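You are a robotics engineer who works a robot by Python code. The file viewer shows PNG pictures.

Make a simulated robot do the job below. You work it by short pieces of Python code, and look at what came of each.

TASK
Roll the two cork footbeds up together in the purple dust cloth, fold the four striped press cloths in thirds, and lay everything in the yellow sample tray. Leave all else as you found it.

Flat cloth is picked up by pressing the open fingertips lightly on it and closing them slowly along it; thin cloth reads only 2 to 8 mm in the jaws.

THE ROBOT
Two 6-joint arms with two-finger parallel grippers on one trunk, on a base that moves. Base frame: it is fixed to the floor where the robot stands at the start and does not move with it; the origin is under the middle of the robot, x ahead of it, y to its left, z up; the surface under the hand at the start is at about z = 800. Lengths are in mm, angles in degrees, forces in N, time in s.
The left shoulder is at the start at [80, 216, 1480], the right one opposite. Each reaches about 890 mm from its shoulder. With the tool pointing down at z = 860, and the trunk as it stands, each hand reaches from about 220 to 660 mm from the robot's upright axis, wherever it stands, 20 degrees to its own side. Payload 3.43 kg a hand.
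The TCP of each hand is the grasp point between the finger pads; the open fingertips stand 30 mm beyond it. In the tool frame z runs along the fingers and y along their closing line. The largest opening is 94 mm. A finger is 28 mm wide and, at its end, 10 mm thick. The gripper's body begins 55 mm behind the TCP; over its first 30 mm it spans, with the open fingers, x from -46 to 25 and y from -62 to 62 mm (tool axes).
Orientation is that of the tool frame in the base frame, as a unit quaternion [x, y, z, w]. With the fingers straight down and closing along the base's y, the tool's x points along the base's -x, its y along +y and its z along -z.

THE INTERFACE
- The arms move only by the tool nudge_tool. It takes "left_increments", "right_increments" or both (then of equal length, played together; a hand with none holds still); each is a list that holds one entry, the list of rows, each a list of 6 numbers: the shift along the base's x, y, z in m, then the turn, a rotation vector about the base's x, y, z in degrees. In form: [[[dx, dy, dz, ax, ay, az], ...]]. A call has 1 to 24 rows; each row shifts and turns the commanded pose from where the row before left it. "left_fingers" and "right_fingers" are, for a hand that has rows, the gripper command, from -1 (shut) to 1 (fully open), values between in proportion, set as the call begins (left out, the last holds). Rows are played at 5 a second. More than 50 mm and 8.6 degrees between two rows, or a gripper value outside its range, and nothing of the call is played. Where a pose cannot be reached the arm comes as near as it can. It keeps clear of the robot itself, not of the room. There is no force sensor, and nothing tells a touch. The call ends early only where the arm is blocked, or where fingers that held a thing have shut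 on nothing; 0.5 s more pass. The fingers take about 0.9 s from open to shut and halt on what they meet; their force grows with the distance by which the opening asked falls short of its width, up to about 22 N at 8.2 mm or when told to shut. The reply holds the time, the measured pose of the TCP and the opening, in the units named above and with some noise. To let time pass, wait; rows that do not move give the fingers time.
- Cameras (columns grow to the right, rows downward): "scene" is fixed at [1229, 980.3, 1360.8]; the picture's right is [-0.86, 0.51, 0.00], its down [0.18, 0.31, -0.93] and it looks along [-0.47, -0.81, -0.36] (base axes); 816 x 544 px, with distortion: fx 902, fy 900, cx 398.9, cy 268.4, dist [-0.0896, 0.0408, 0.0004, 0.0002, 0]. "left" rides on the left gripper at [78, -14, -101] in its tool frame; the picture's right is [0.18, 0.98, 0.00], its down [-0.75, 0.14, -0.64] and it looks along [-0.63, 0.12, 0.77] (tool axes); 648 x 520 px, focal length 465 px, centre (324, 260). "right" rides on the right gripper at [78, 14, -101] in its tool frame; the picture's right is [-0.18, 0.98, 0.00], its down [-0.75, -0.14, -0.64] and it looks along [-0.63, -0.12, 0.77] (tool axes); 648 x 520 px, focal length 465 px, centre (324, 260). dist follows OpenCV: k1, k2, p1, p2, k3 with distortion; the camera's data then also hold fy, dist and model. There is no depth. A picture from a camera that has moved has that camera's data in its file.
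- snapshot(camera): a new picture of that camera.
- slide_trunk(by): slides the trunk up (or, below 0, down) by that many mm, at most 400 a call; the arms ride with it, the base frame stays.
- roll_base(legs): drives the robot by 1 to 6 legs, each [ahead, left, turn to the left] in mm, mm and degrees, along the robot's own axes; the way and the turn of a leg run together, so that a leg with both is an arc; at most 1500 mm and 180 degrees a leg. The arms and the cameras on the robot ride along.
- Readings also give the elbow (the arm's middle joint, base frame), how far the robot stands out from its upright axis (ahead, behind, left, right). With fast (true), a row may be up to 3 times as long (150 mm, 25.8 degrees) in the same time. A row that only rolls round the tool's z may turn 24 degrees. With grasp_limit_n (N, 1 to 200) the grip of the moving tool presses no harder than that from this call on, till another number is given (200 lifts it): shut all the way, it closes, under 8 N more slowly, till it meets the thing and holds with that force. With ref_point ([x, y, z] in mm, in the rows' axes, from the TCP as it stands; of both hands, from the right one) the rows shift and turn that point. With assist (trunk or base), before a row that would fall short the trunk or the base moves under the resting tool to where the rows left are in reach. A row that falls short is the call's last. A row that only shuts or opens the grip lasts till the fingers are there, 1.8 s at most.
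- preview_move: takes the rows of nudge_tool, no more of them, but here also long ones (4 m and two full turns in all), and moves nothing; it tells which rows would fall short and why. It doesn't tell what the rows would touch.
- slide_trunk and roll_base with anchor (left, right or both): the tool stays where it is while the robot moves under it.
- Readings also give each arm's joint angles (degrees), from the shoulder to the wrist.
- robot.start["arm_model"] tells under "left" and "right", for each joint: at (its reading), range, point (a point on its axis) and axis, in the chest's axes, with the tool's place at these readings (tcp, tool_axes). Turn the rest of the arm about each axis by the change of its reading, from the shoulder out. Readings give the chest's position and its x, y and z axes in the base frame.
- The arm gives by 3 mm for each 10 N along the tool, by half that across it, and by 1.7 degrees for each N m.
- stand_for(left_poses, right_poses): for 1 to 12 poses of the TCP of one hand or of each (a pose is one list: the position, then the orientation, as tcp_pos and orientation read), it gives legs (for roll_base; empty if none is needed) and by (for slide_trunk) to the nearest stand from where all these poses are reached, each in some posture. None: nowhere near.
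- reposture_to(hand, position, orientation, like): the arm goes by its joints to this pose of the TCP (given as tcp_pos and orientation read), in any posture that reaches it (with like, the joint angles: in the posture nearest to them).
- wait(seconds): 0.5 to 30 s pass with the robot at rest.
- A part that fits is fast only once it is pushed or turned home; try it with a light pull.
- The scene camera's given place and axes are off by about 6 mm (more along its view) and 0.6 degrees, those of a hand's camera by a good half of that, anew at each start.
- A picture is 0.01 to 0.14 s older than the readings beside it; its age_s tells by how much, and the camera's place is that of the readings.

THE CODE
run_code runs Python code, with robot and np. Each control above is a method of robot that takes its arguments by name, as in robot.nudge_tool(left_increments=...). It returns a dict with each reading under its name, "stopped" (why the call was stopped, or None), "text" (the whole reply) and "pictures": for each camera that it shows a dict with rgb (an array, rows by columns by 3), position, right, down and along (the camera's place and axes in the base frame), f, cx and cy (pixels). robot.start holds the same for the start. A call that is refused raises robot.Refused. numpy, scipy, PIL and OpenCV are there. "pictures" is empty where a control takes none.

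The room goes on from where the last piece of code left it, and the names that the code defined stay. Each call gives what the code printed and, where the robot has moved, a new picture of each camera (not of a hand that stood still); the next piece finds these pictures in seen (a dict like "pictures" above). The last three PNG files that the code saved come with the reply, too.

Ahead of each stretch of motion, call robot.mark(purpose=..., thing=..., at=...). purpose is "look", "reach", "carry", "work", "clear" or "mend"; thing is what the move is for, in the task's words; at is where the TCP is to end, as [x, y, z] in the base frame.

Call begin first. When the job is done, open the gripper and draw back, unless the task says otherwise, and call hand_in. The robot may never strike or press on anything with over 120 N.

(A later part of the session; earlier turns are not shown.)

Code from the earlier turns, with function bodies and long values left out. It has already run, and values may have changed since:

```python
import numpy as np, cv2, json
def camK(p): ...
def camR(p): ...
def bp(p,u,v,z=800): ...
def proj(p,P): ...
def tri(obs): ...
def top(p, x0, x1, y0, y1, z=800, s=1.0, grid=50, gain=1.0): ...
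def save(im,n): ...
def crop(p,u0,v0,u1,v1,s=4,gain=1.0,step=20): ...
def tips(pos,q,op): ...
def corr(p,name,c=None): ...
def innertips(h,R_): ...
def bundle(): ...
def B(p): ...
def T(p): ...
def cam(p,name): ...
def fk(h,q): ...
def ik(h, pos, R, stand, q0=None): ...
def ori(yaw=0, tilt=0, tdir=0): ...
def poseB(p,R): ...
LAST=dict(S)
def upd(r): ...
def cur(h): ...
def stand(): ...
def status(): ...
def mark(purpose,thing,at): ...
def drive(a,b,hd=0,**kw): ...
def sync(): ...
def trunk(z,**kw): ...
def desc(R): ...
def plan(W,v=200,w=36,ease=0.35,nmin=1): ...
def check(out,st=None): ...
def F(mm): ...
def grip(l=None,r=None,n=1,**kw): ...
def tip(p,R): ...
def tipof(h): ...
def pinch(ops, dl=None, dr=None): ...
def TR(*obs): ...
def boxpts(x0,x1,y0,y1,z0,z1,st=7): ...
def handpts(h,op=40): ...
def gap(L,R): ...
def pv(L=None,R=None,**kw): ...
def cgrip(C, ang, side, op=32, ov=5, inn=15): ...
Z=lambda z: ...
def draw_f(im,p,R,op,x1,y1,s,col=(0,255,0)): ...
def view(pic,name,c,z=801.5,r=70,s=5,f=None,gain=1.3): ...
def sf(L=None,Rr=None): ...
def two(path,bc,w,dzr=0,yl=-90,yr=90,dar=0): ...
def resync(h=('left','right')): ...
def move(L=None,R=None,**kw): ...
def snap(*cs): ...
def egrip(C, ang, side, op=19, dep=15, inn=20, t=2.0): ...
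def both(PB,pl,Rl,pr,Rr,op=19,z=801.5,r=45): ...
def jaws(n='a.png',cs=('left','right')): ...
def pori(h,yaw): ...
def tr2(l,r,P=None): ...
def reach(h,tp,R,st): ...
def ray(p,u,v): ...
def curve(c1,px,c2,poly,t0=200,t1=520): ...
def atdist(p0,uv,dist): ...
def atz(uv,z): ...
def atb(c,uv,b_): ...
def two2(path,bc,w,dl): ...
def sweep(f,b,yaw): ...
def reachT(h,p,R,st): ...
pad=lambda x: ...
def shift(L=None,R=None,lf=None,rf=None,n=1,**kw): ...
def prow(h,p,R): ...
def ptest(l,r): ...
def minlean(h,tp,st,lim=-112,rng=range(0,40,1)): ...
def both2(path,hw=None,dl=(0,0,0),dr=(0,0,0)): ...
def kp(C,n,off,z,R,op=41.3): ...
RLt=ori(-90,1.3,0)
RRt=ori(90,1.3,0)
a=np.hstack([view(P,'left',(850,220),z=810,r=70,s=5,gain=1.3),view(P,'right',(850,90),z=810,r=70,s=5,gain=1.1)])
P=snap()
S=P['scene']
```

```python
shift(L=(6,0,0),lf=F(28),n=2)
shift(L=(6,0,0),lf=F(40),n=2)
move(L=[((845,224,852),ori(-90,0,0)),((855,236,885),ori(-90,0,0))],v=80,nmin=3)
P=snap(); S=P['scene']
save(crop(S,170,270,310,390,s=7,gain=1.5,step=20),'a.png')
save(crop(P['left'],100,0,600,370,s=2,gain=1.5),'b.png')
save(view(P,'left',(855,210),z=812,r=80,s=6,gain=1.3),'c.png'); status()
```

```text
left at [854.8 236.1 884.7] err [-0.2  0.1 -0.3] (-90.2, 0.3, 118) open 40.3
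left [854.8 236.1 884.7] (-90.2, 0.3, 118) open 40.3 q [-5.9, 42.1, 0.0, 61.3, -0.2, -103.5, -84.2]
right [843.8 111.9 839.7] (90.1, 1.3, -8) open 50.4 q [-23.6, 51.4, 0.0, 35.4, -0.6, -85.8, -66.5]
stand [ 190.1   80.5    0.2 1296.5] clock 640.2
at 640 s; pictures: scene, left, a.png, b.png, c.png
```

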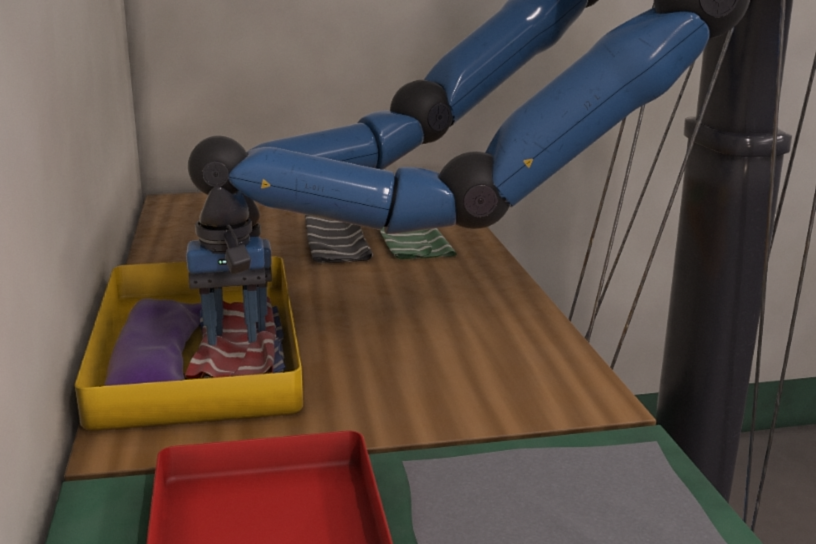

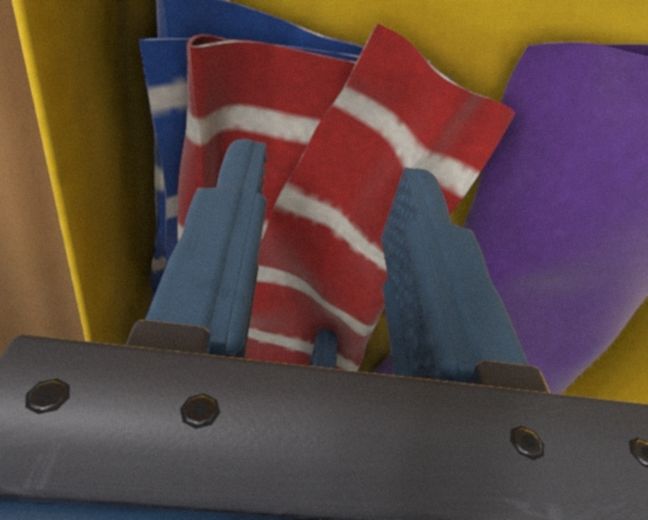

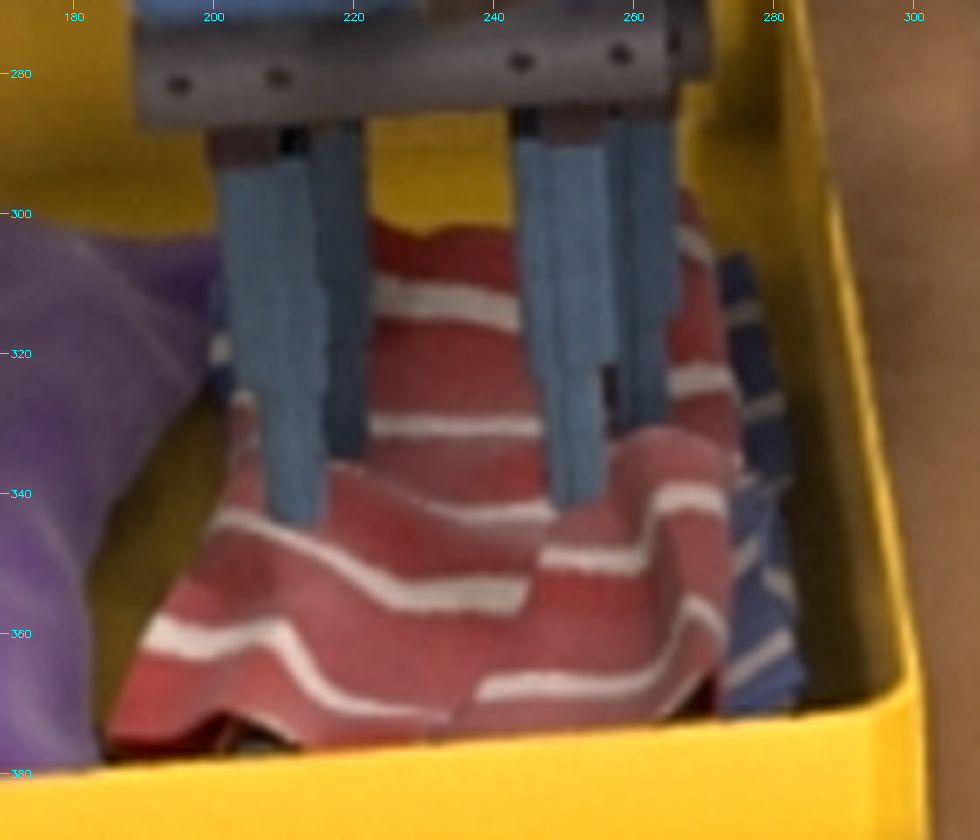

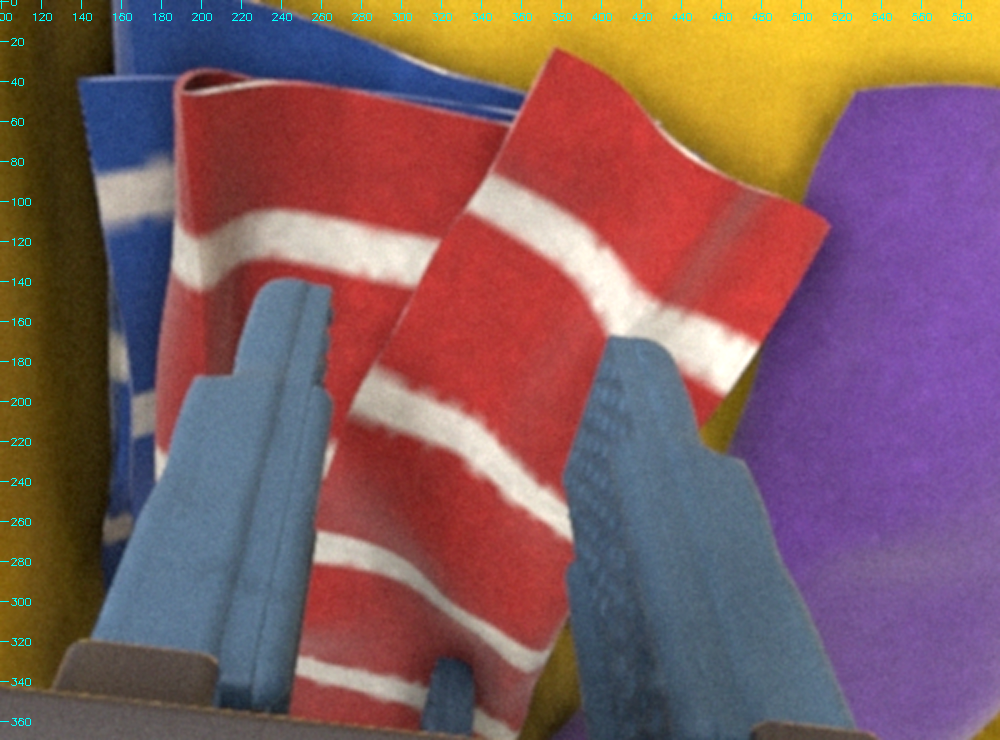

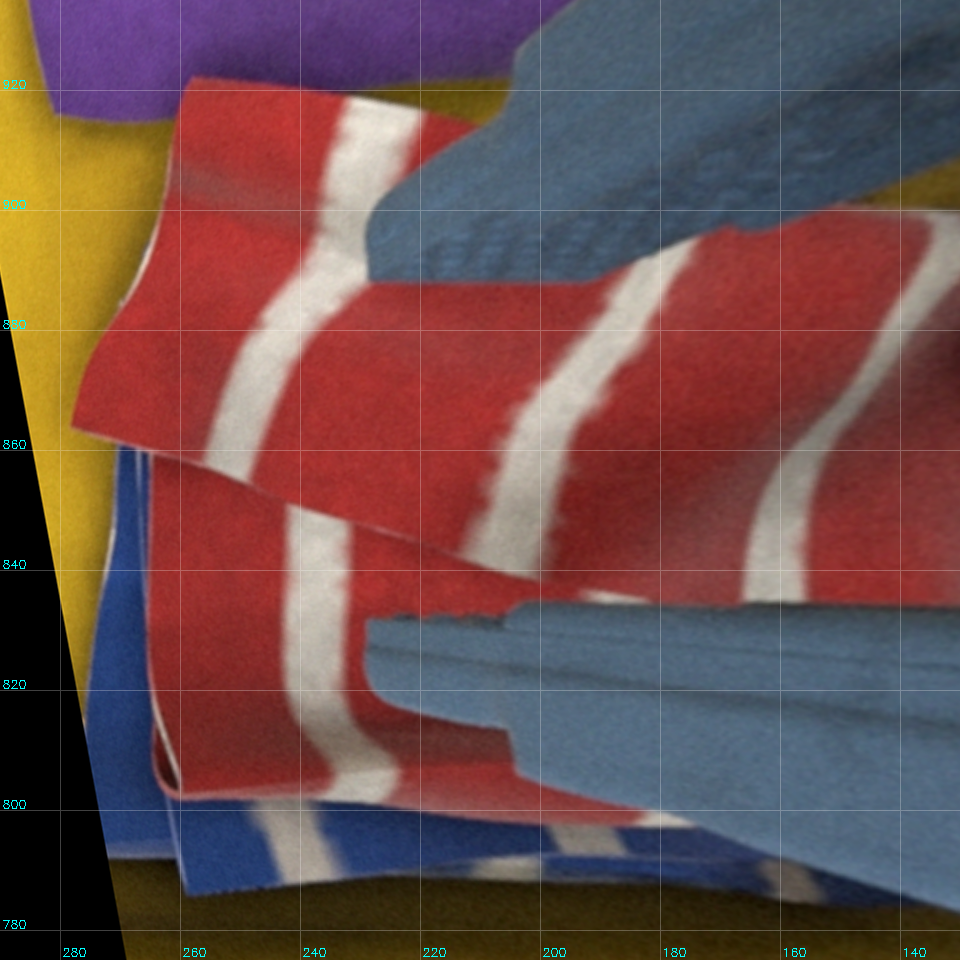

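```python
acc=np.mean([robot.snapshot(camera='scene')['pictures']['scene']['rgb'].astype(float) for i in range(8)],0)
S=dict(P['scene']); S['rgb']=acc.astype(np.uint8)
save(crop(S,175,335,285,385,s=12,gain=1.8,step=10),'a.png')
acc=np.mean([robot.snapshot(camera='left')['pictures']['left']['rgb'].astype(float) for i in range(4)],0)
Lp=dict(P['left']); Lp['rgb']=acc.astype(np.uint8)
save(crop(Lp,300,10,540,230,s=5,gain=1.7,step=20),'b.png')
```

```text
at 640 s; pictures: a.png, b.png
```

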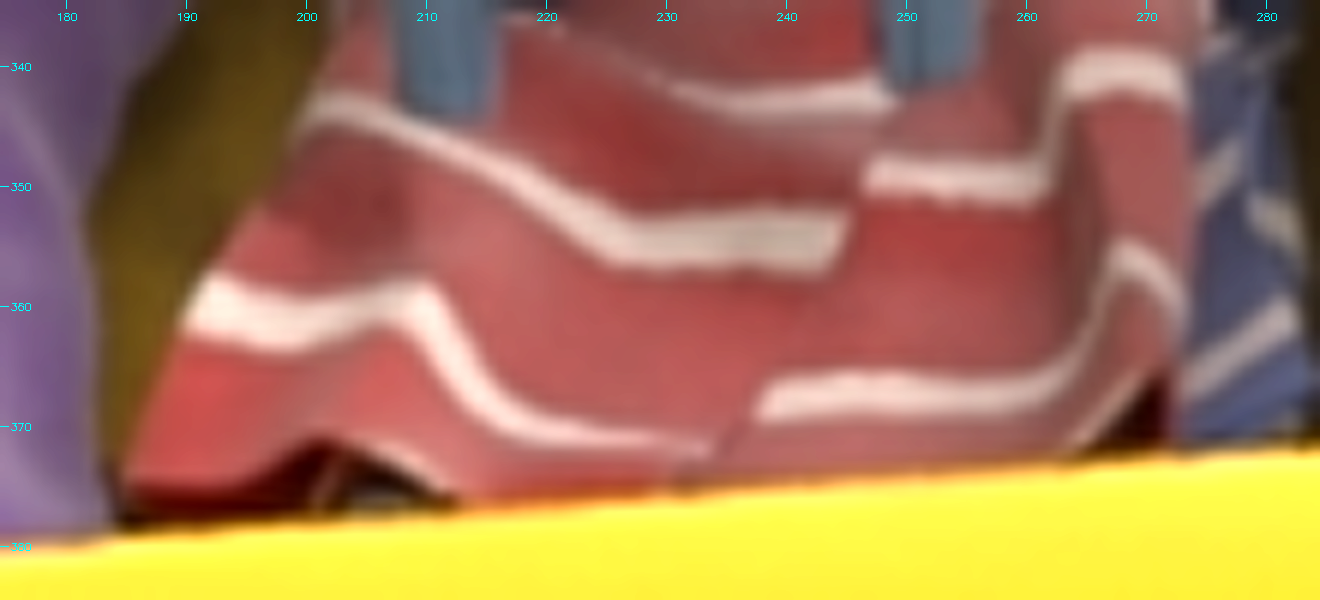

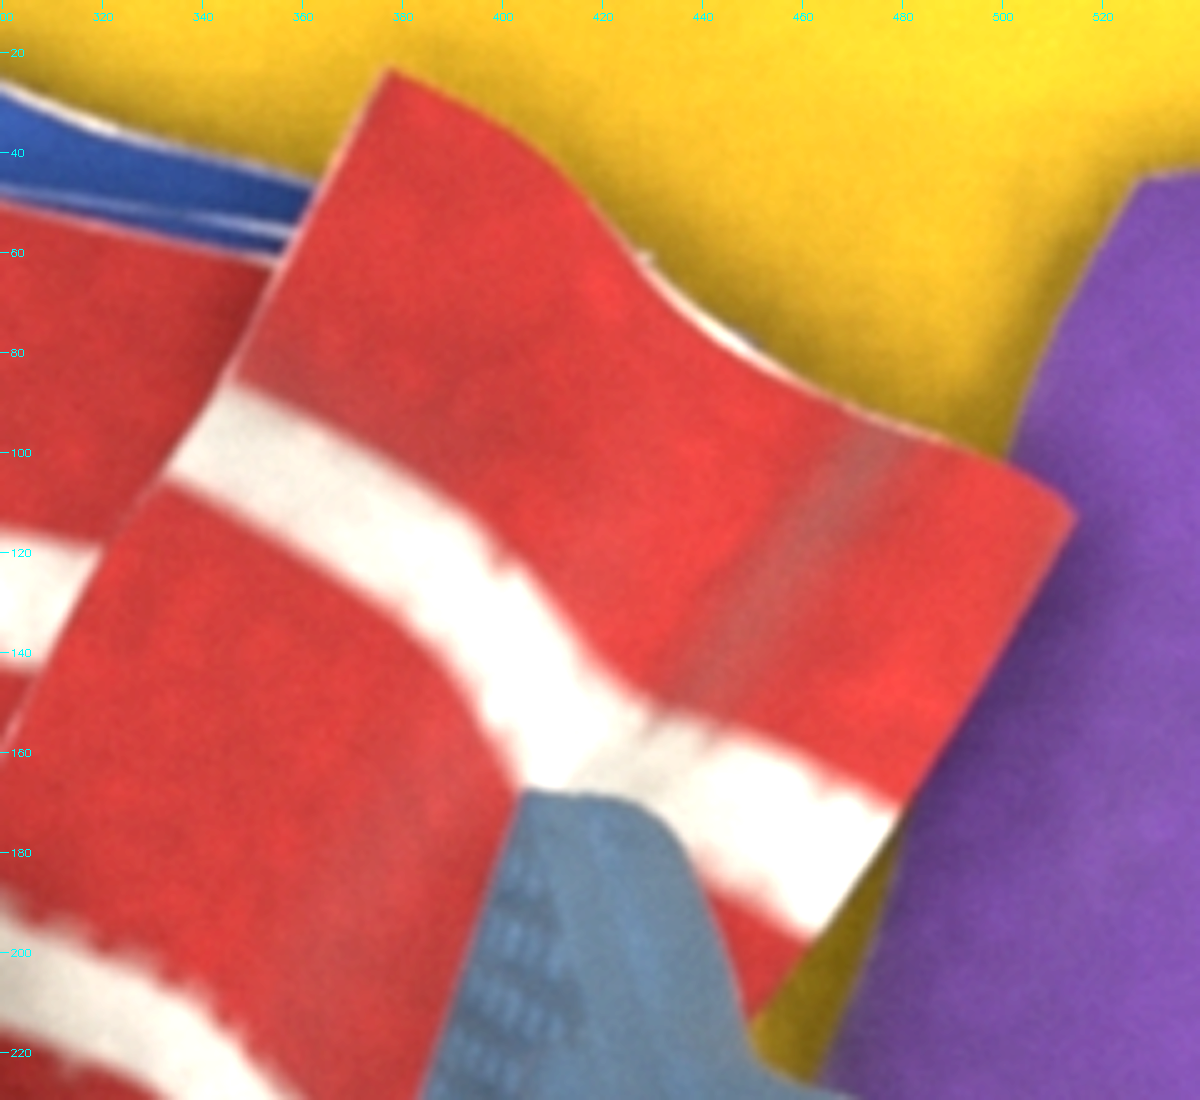

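```python
RL=ori(-90,0,0)
move(L=[((866,234,862),RL),((867,234,848),RL),((867,234,841.6),RL)],lf=-1,v=50,nmin=5)
P0=snap('left'); z1=cur('left')[0][2]
shift(L=(-12,0,0),n=2)
P=snap(); S=P['scene']
save(crop(S,170,270,310,390,s=7,gain=1.5,step=20),'a.png')
save(np.hstack([view(P0,'left',(855,220),z=810,r=75,s=5,gain=1.3),view(P,'left',(855,220),z=810,r=75,s=5,gain=1.3)]),'c.png'); print(z1); status()
```

```text
left at [866.5 233.9 841.4] err [-0.5 -0.1 -0.2] (-90.2, 0.2, 100) open 0.0
841.3999999999999
left [854.7 234.1 841.1] (-90.2, 0.3, 100) open 0.0 q [-6.1, 41.5, 0.0, 54.5, -0.3, -96.0, -84.0]
right [843.8 111.9 839.7] (90.1, 1.2, -6) open 50.4 q [-23.6, 51.4, 0.0, 35.4, -0.6, -85.8, -66.6]
stand [ 190.1   80.5    0.2 1296.5] clock 643.4
at 643 s; pictures: scene, left, a.png, c.png
```

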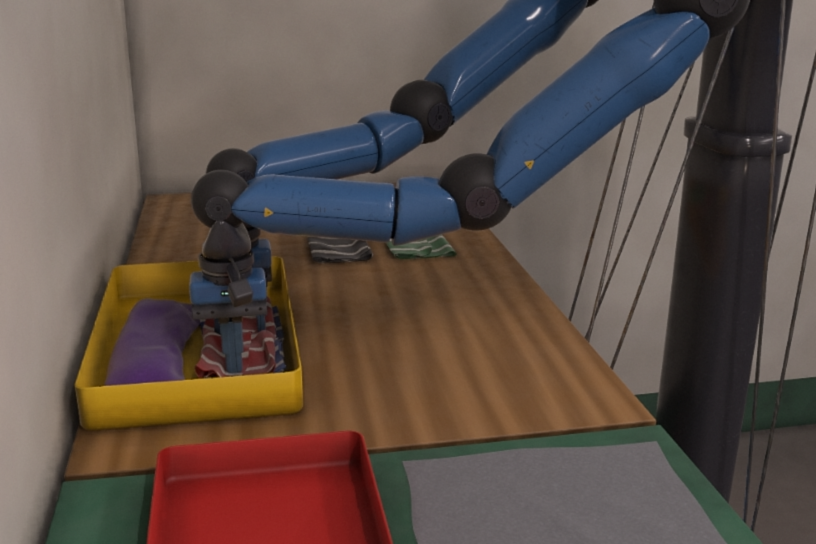

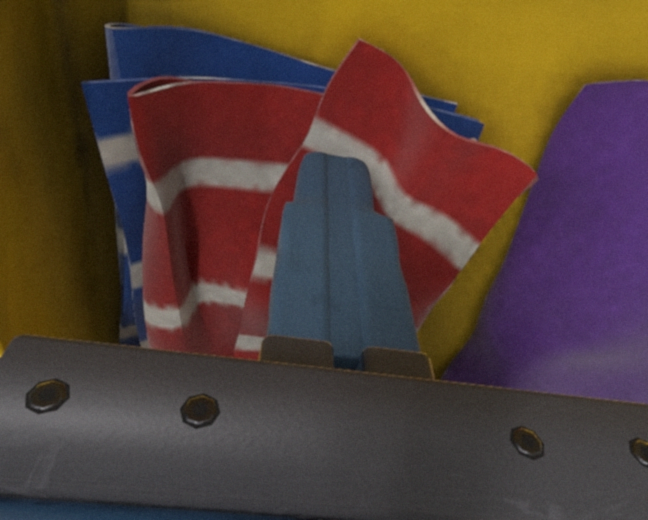

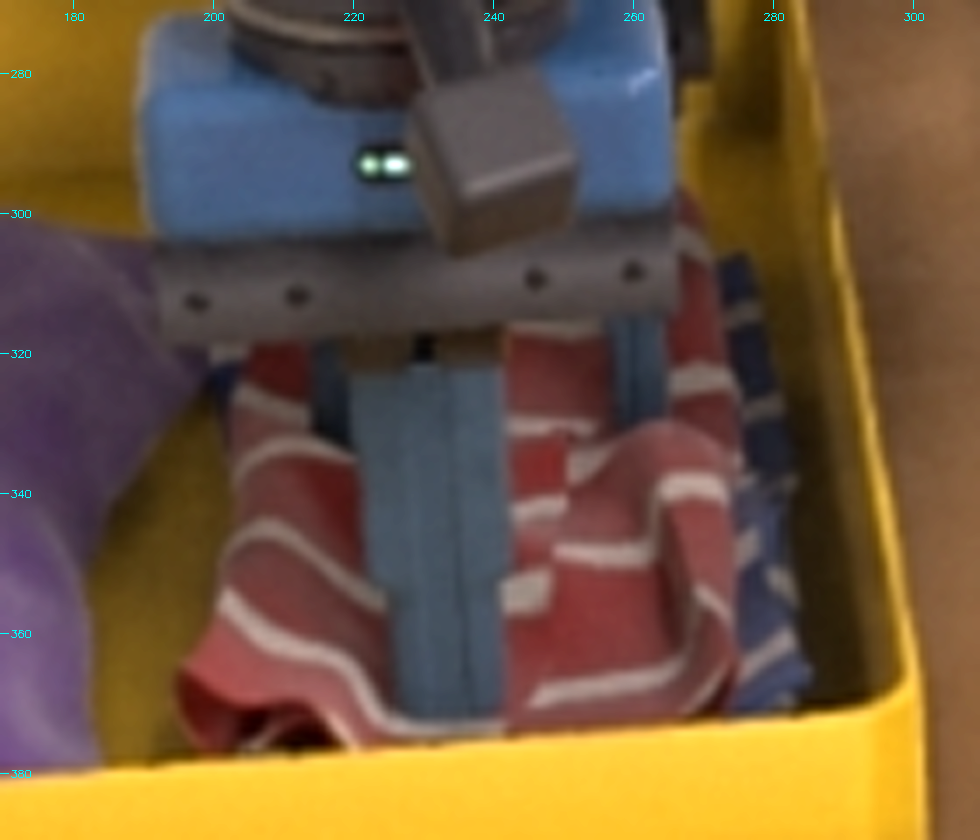

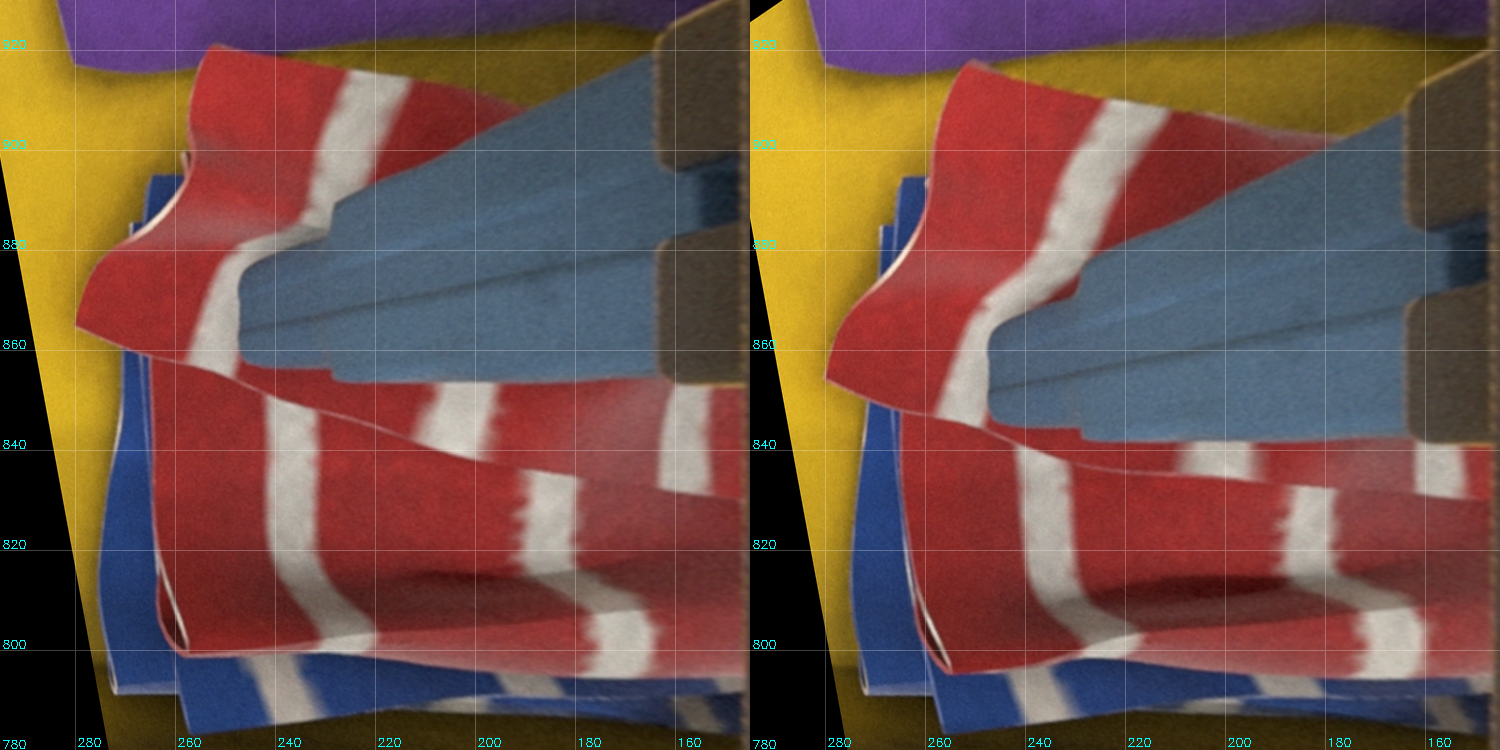

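```python
TR((P,'scene',195,365.5),(P,'left',537,179))
TR((P,'scene',201.5,355),(P,'left',470,252))
lc=cam(P['left'],'left'); sc=cam(P['scene'],'scene')
for uv in [(584,86),(545,160),(500,280)]: print(bp(lc,*uv,804).round(1))
print(LAST['left_joint angles'])
save(crop(P['left'],300,10,620,340,s=4,gain=1.7,step=20),'b.png')
save(crop(P['scene'],175,325,285,385,s=12,gain=1.8,step=10),'a.png')
```

```text
[902.1 262.6 835.2] [array([-0.2, -0.2]), array([-1.1, -0.9])]
[893.7 239.1 837.7] [array([0.1, 0.1]), array([0.6, 0.5])]
[920.8 278.1 804. ]
[921.  254.6 804. ]
[928.4 204.1 804. ]
[-6.1, 41.5, 0.0, 54.5, -0.3, -96.0, -84.0]
at 643 s; pictures: b.png, a.png
```

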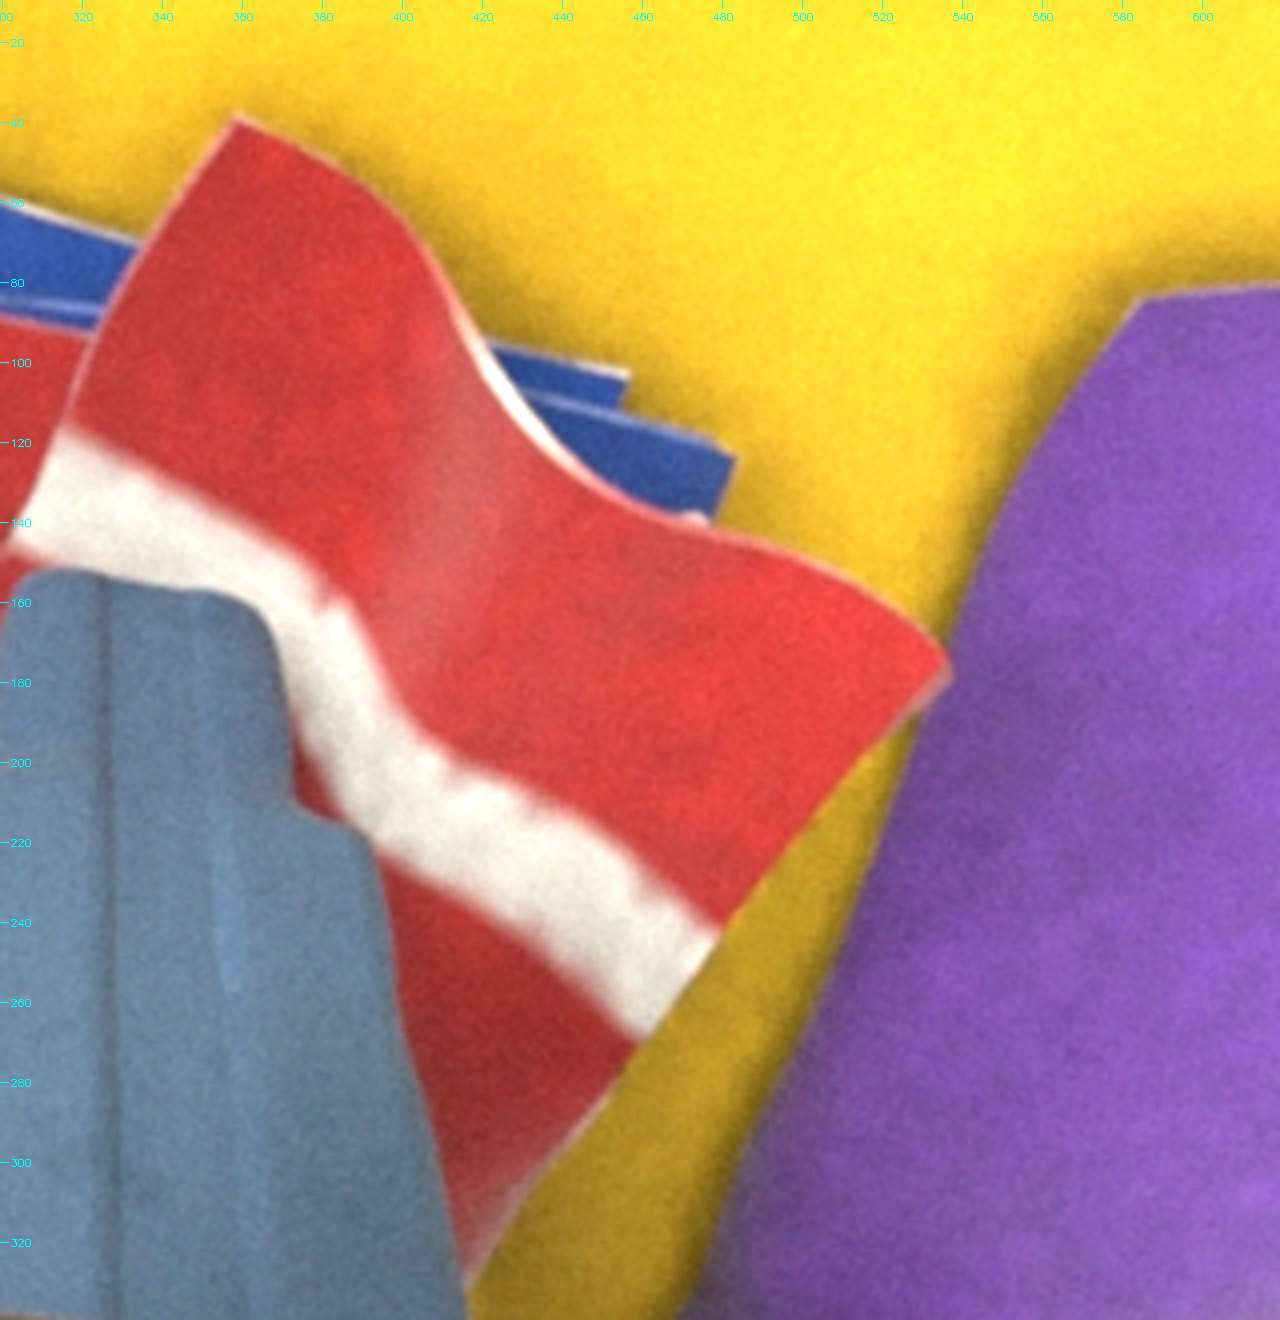

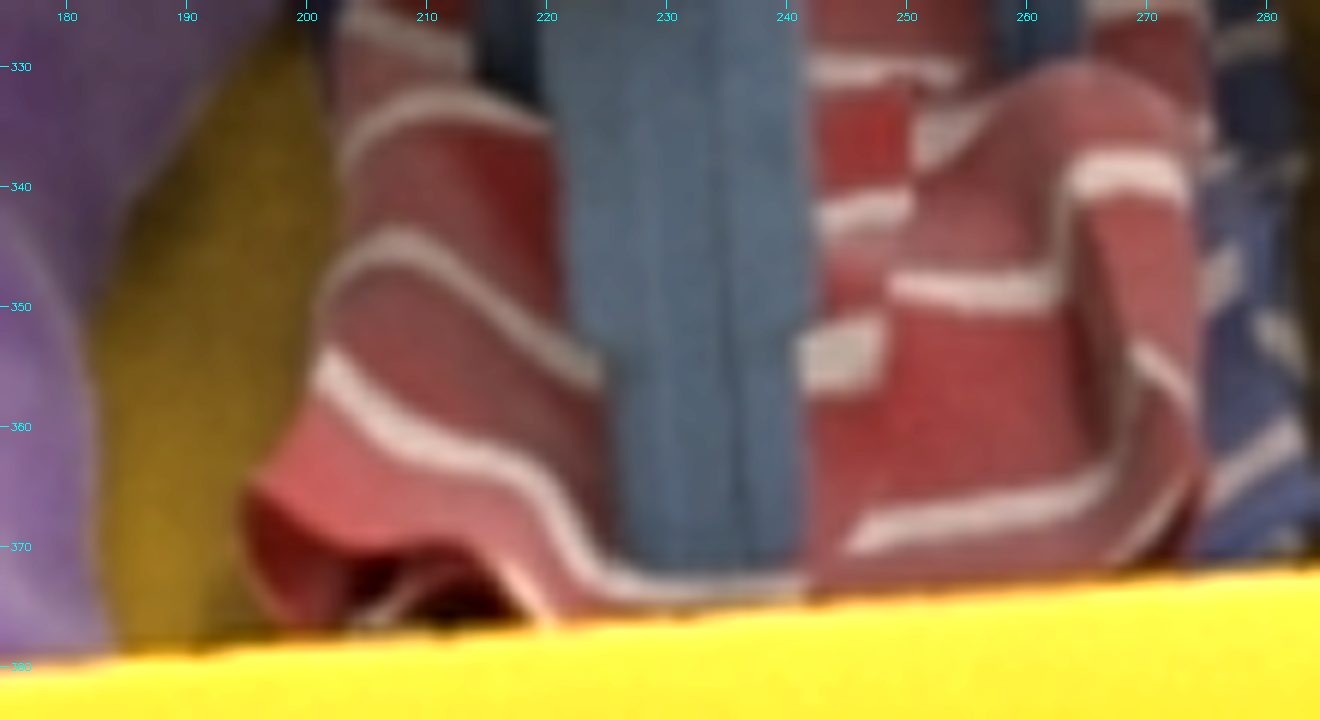

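```python
RL=ori(-95,0,0)
move(L=[((856,235,856),ori(-91,0,0)),((868,238,874),ori(-93,0,0)),((893,242,875),RL),((894,242,866),RL)],lf=F(30),v=70,nmin=4)
P=snap()
a=crop(P['scene'],175,315,285,385,s=8,gain=1.8,step=10); b=crop(P['left'],200,40,480,300,s=3,gain=1.7)
save(a,'a.png'); save(b,'b.png'); status()
```

```text
left at [893.7 242.2 864.7] err [-0.3  0.2 -1.3] (-95.1, 0.3, 97) open 29.9
left [893.7 242.2 864.7] (-95.1, 0.3, 97) open 29.9 q [-4.9, 51.8, 0.0, 39.1, -0.3, -91.0, -90.1]
right [843.7 112.  839.7] (90.1, 1.3, -8) open 50.4 q [-23.6, 51.4, 0.0, 35.4, -0.6, -85.8, -66.5]
stand [ 190.    80.6    0.2 1296.5] clock 645.1
at 645 s; pictures: scene, left, a.png, b.png
```

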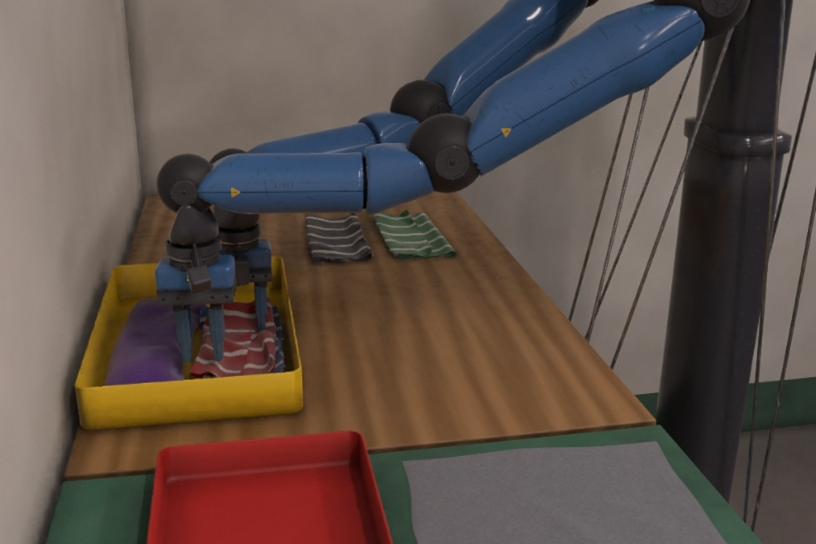

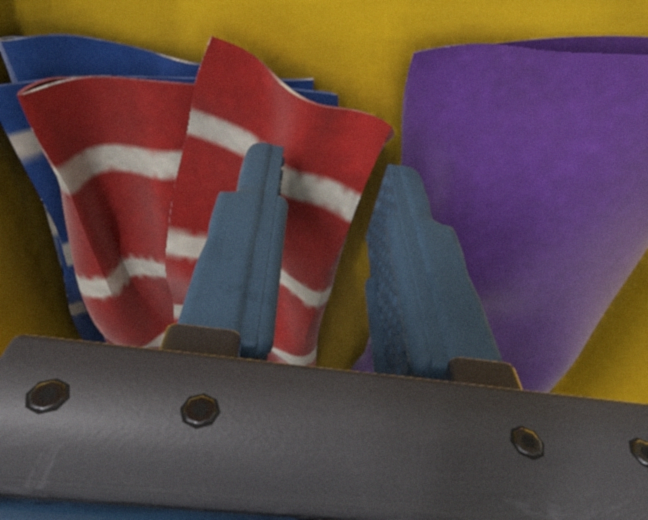

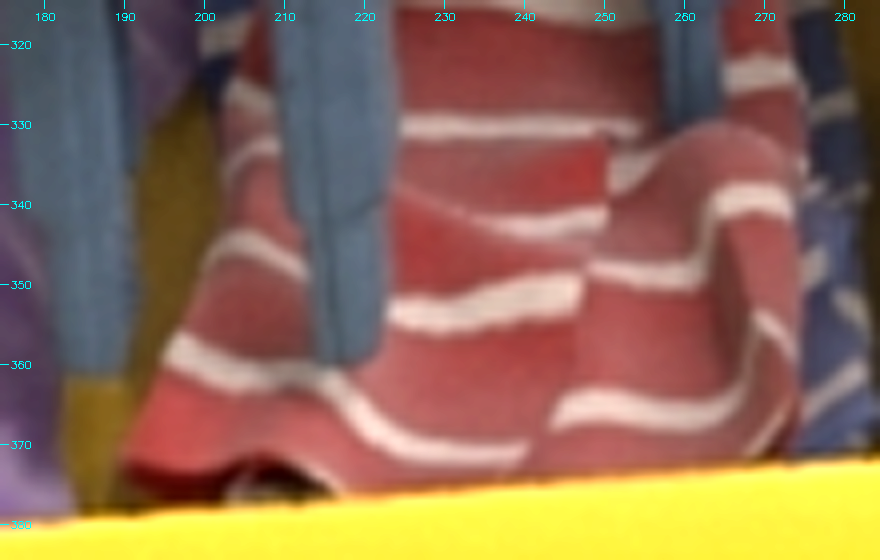

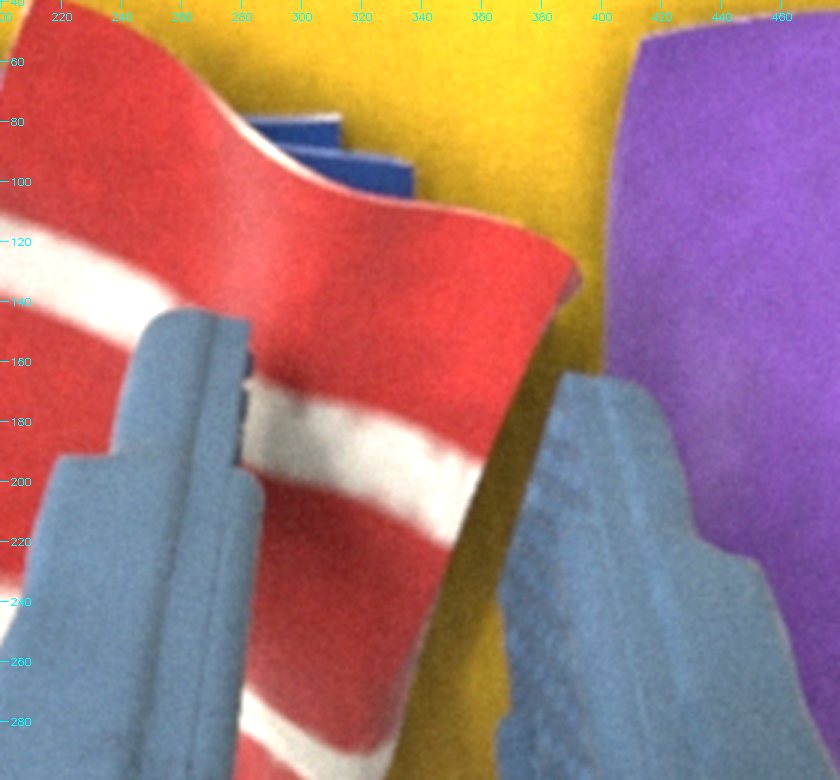

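```python
move(L=[((896,242,856),RL),((896,242,847),RL)],lf=F(33),v=50,nmin=3)
P=snap()
a=crop(P['scene'],175,315,285,385,s=8,gain=1.8,step=10); b=crop(P['left'],200,40,480,300,s=3,gain=1.7)
save(a,'a.png'); save(b,'b.png'); status()
```

```text
left at [896.2 242.4 846.1] err [ 0.2  0.4 -0.9] (-95.1, 0.3, 79) open 33.1
left [896.2 242.4 846.1] (-95.1, 0.3, 79) open 33.1 q [-4.9, 53.8, 0.0, 31.8, -0.3, -85.6, -90.1]
right [843.9 112.  839.7] (90.1, 1.3, -8) open 50.4 q [-23.6, 51.4, 0.0, 35.4, -0.6, -85.8, -66.5]
stand [ 190.1   80.5    0.2 1296.5] clock 646.2
at 646 s; pictures: scene, left, a.png, b.png
```

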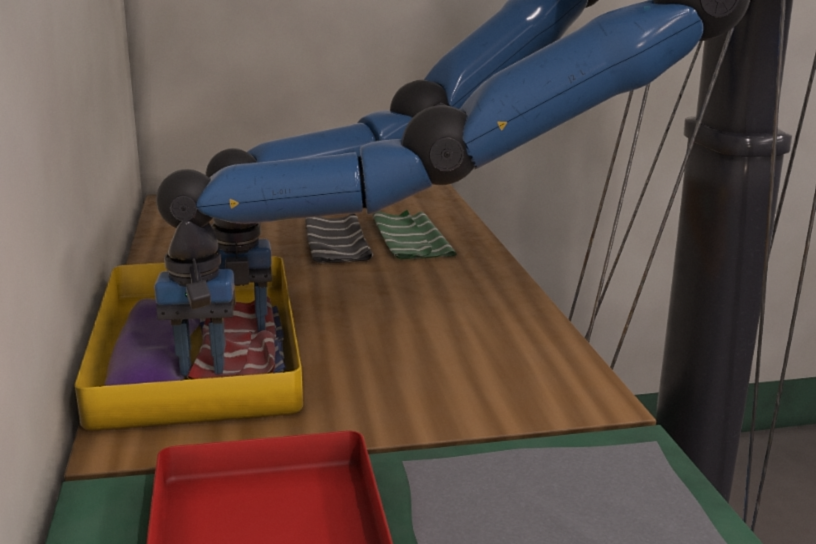

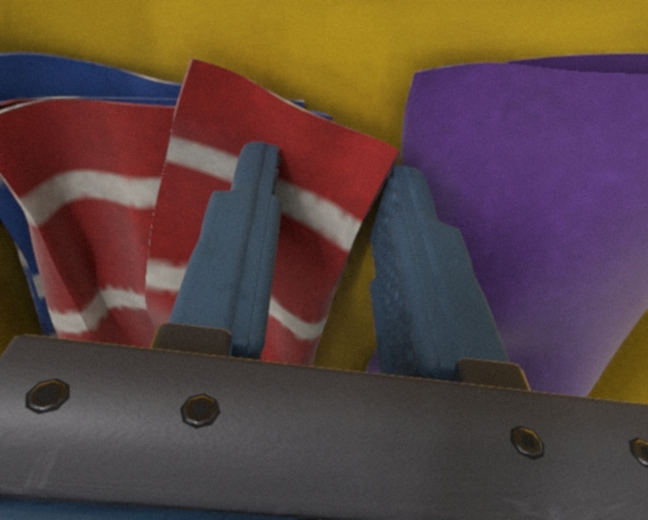

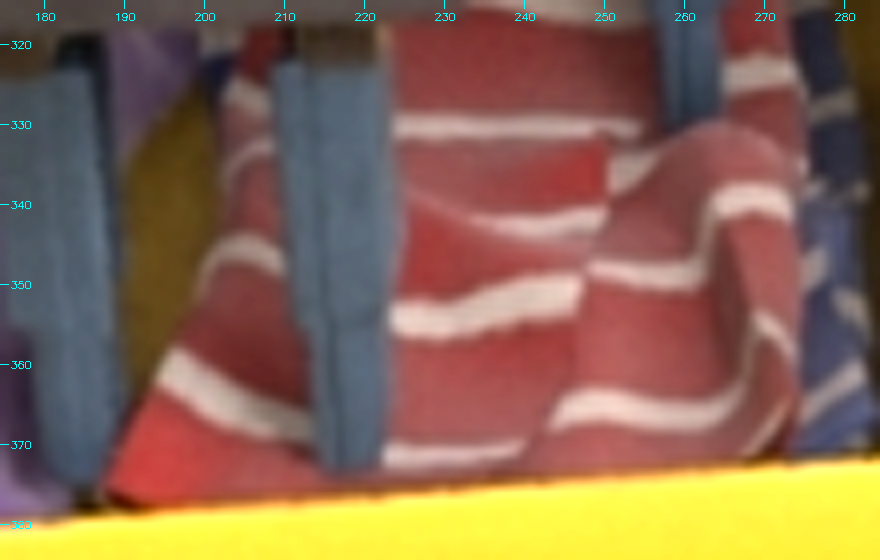

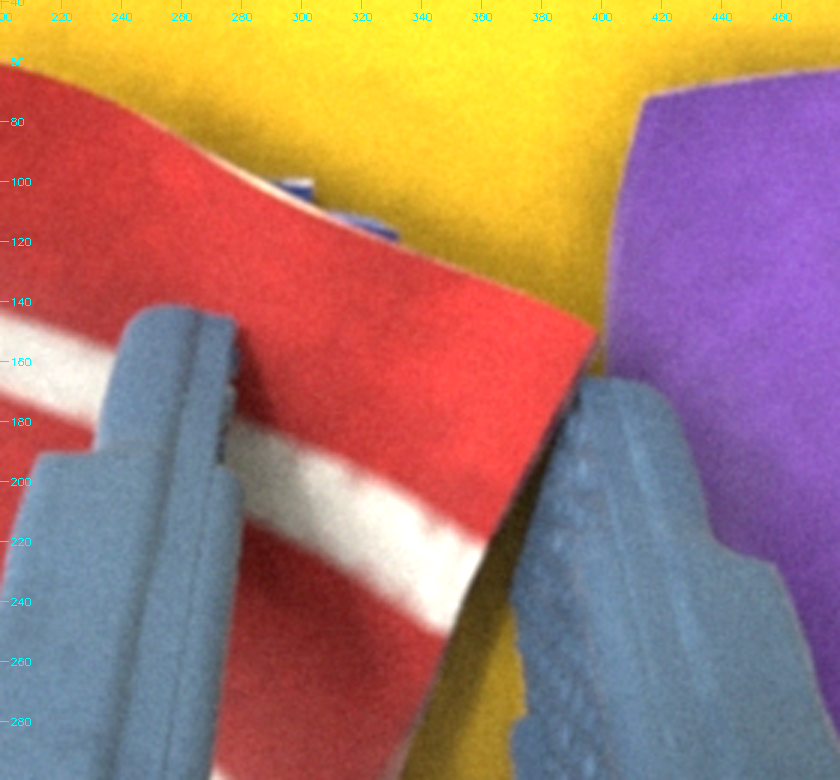

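```python
nL=np.array([np.cos(np.radians(-5)),np.sin(np.radians(-5)),0])
shift(L=(0,0,-1.5),n=1)
pinch([33,24,15],dl=-nL)
P=snap()
a=crop(P['scene'],175,315,285,385,s=8,gain=1.8,step=10); b=crop(P['left'],200,40,480,300,s=3,gain=1.7)
save(a,'a.png'); save(b,'b.png'); status()
```

```text
open 23.0 50.4; open 13.7 50.4; 
left [887.8 243.3 844.7] (-95.1, 0.5, 38) open 13.7 q [-4.9, 50.2, 0.0, 38.7, -0.3, -88.6, -90.1]
right [843.7 112.  839.7] (90.1, 1.3, -8) open 50.4 q [-23.6, 51.4, 0.0, 35.4, -0.6, -85.8, -66.6]
stand [ 189.9   80.7    0.2 1296.5] clock 648.7
at 649 s; pictures: scene, left, a.png, b.png
```

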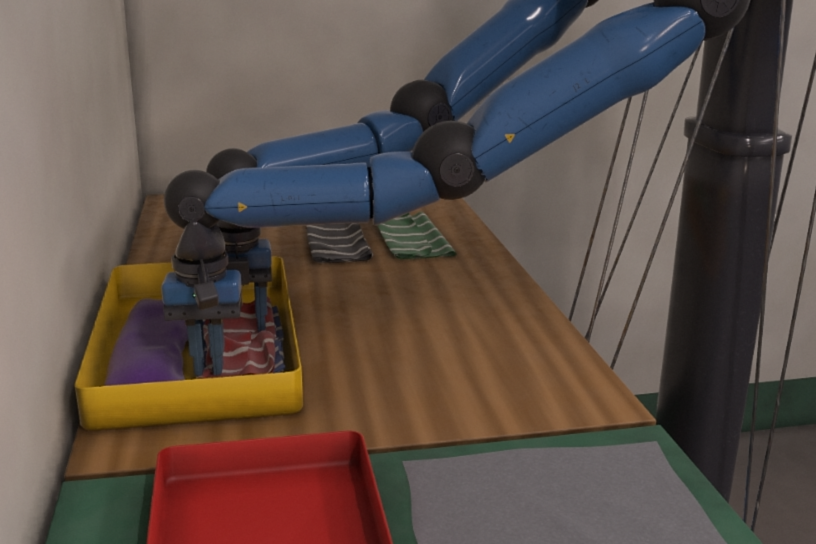

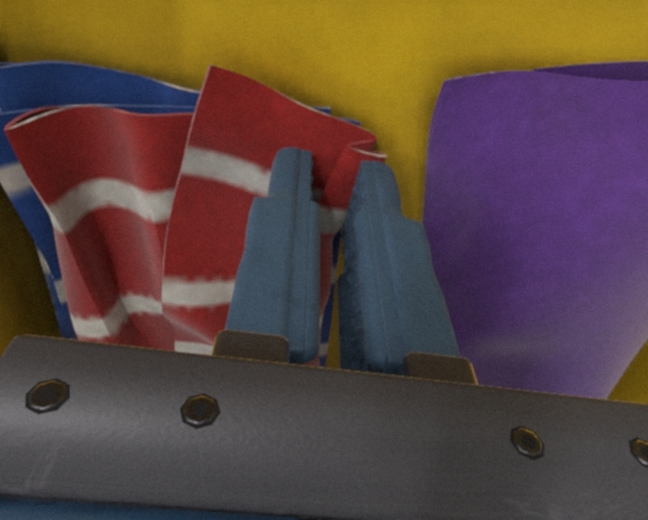

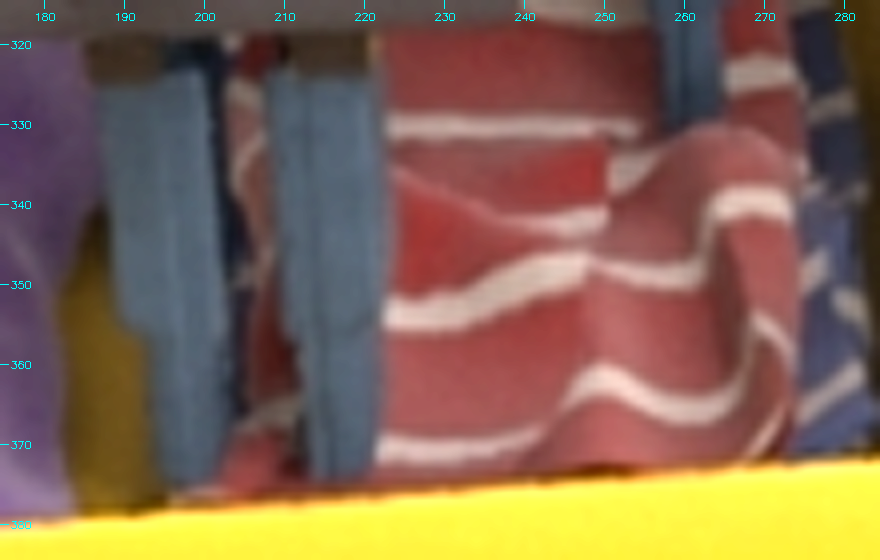

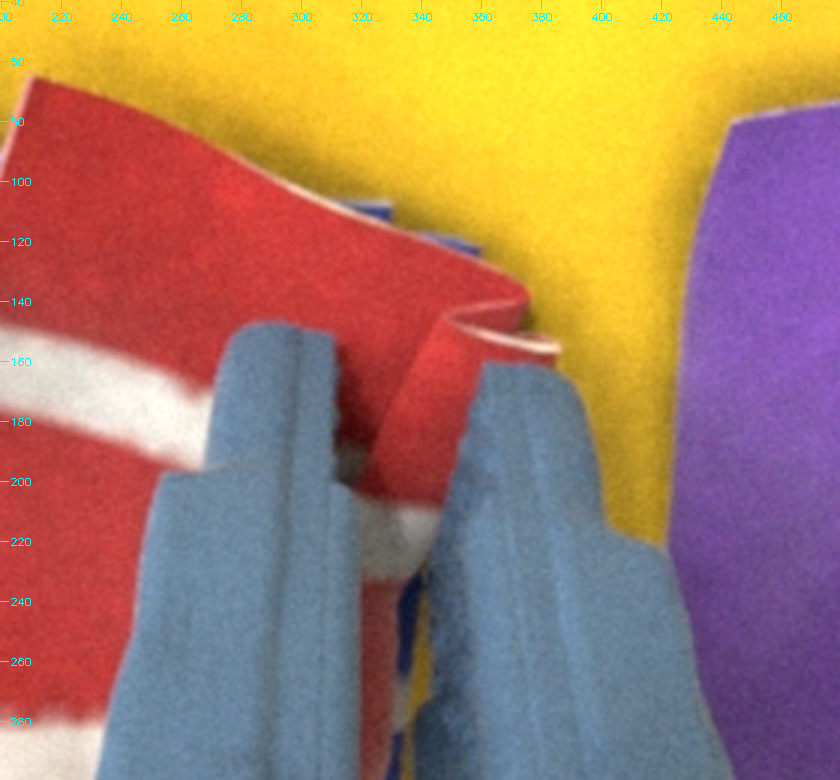

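```python
shift(L=(-1.5,0,5),lf=F(11),n=2); print(LAST['left_opening'])
shift(L=(0,0,2),lf=-1,n=3); grip(l=-1,n=2)
P=snap()
a=crop(P['scene'],175,315,285,385,s=8,gain=1.8,step=10); b=crop(P['left'],200,40,480,300,s=3,gain=1.7)
save(a,'a.png'); save(b,'b.png'); status()
```

```text
10.4
open 2.5 50.4
left [885.2 242.9 851.3] (-95.1, 0.4, 109) open 2.5 q [-5.0, 49.5, 0.0, 41.1, -0.4, -90.9, -90.0]
right [843.9 112.  839.7] (90.1, 1.3, -8) open 50.4 q [-23.6, 51.4, 0.0, 35.4, -0.6, -85.8, -66.6]
stand [ 190.    80.6    0.2 1296.5] clock 655.8
at 656 s; pictures: scene, left, a.png, b.png
```

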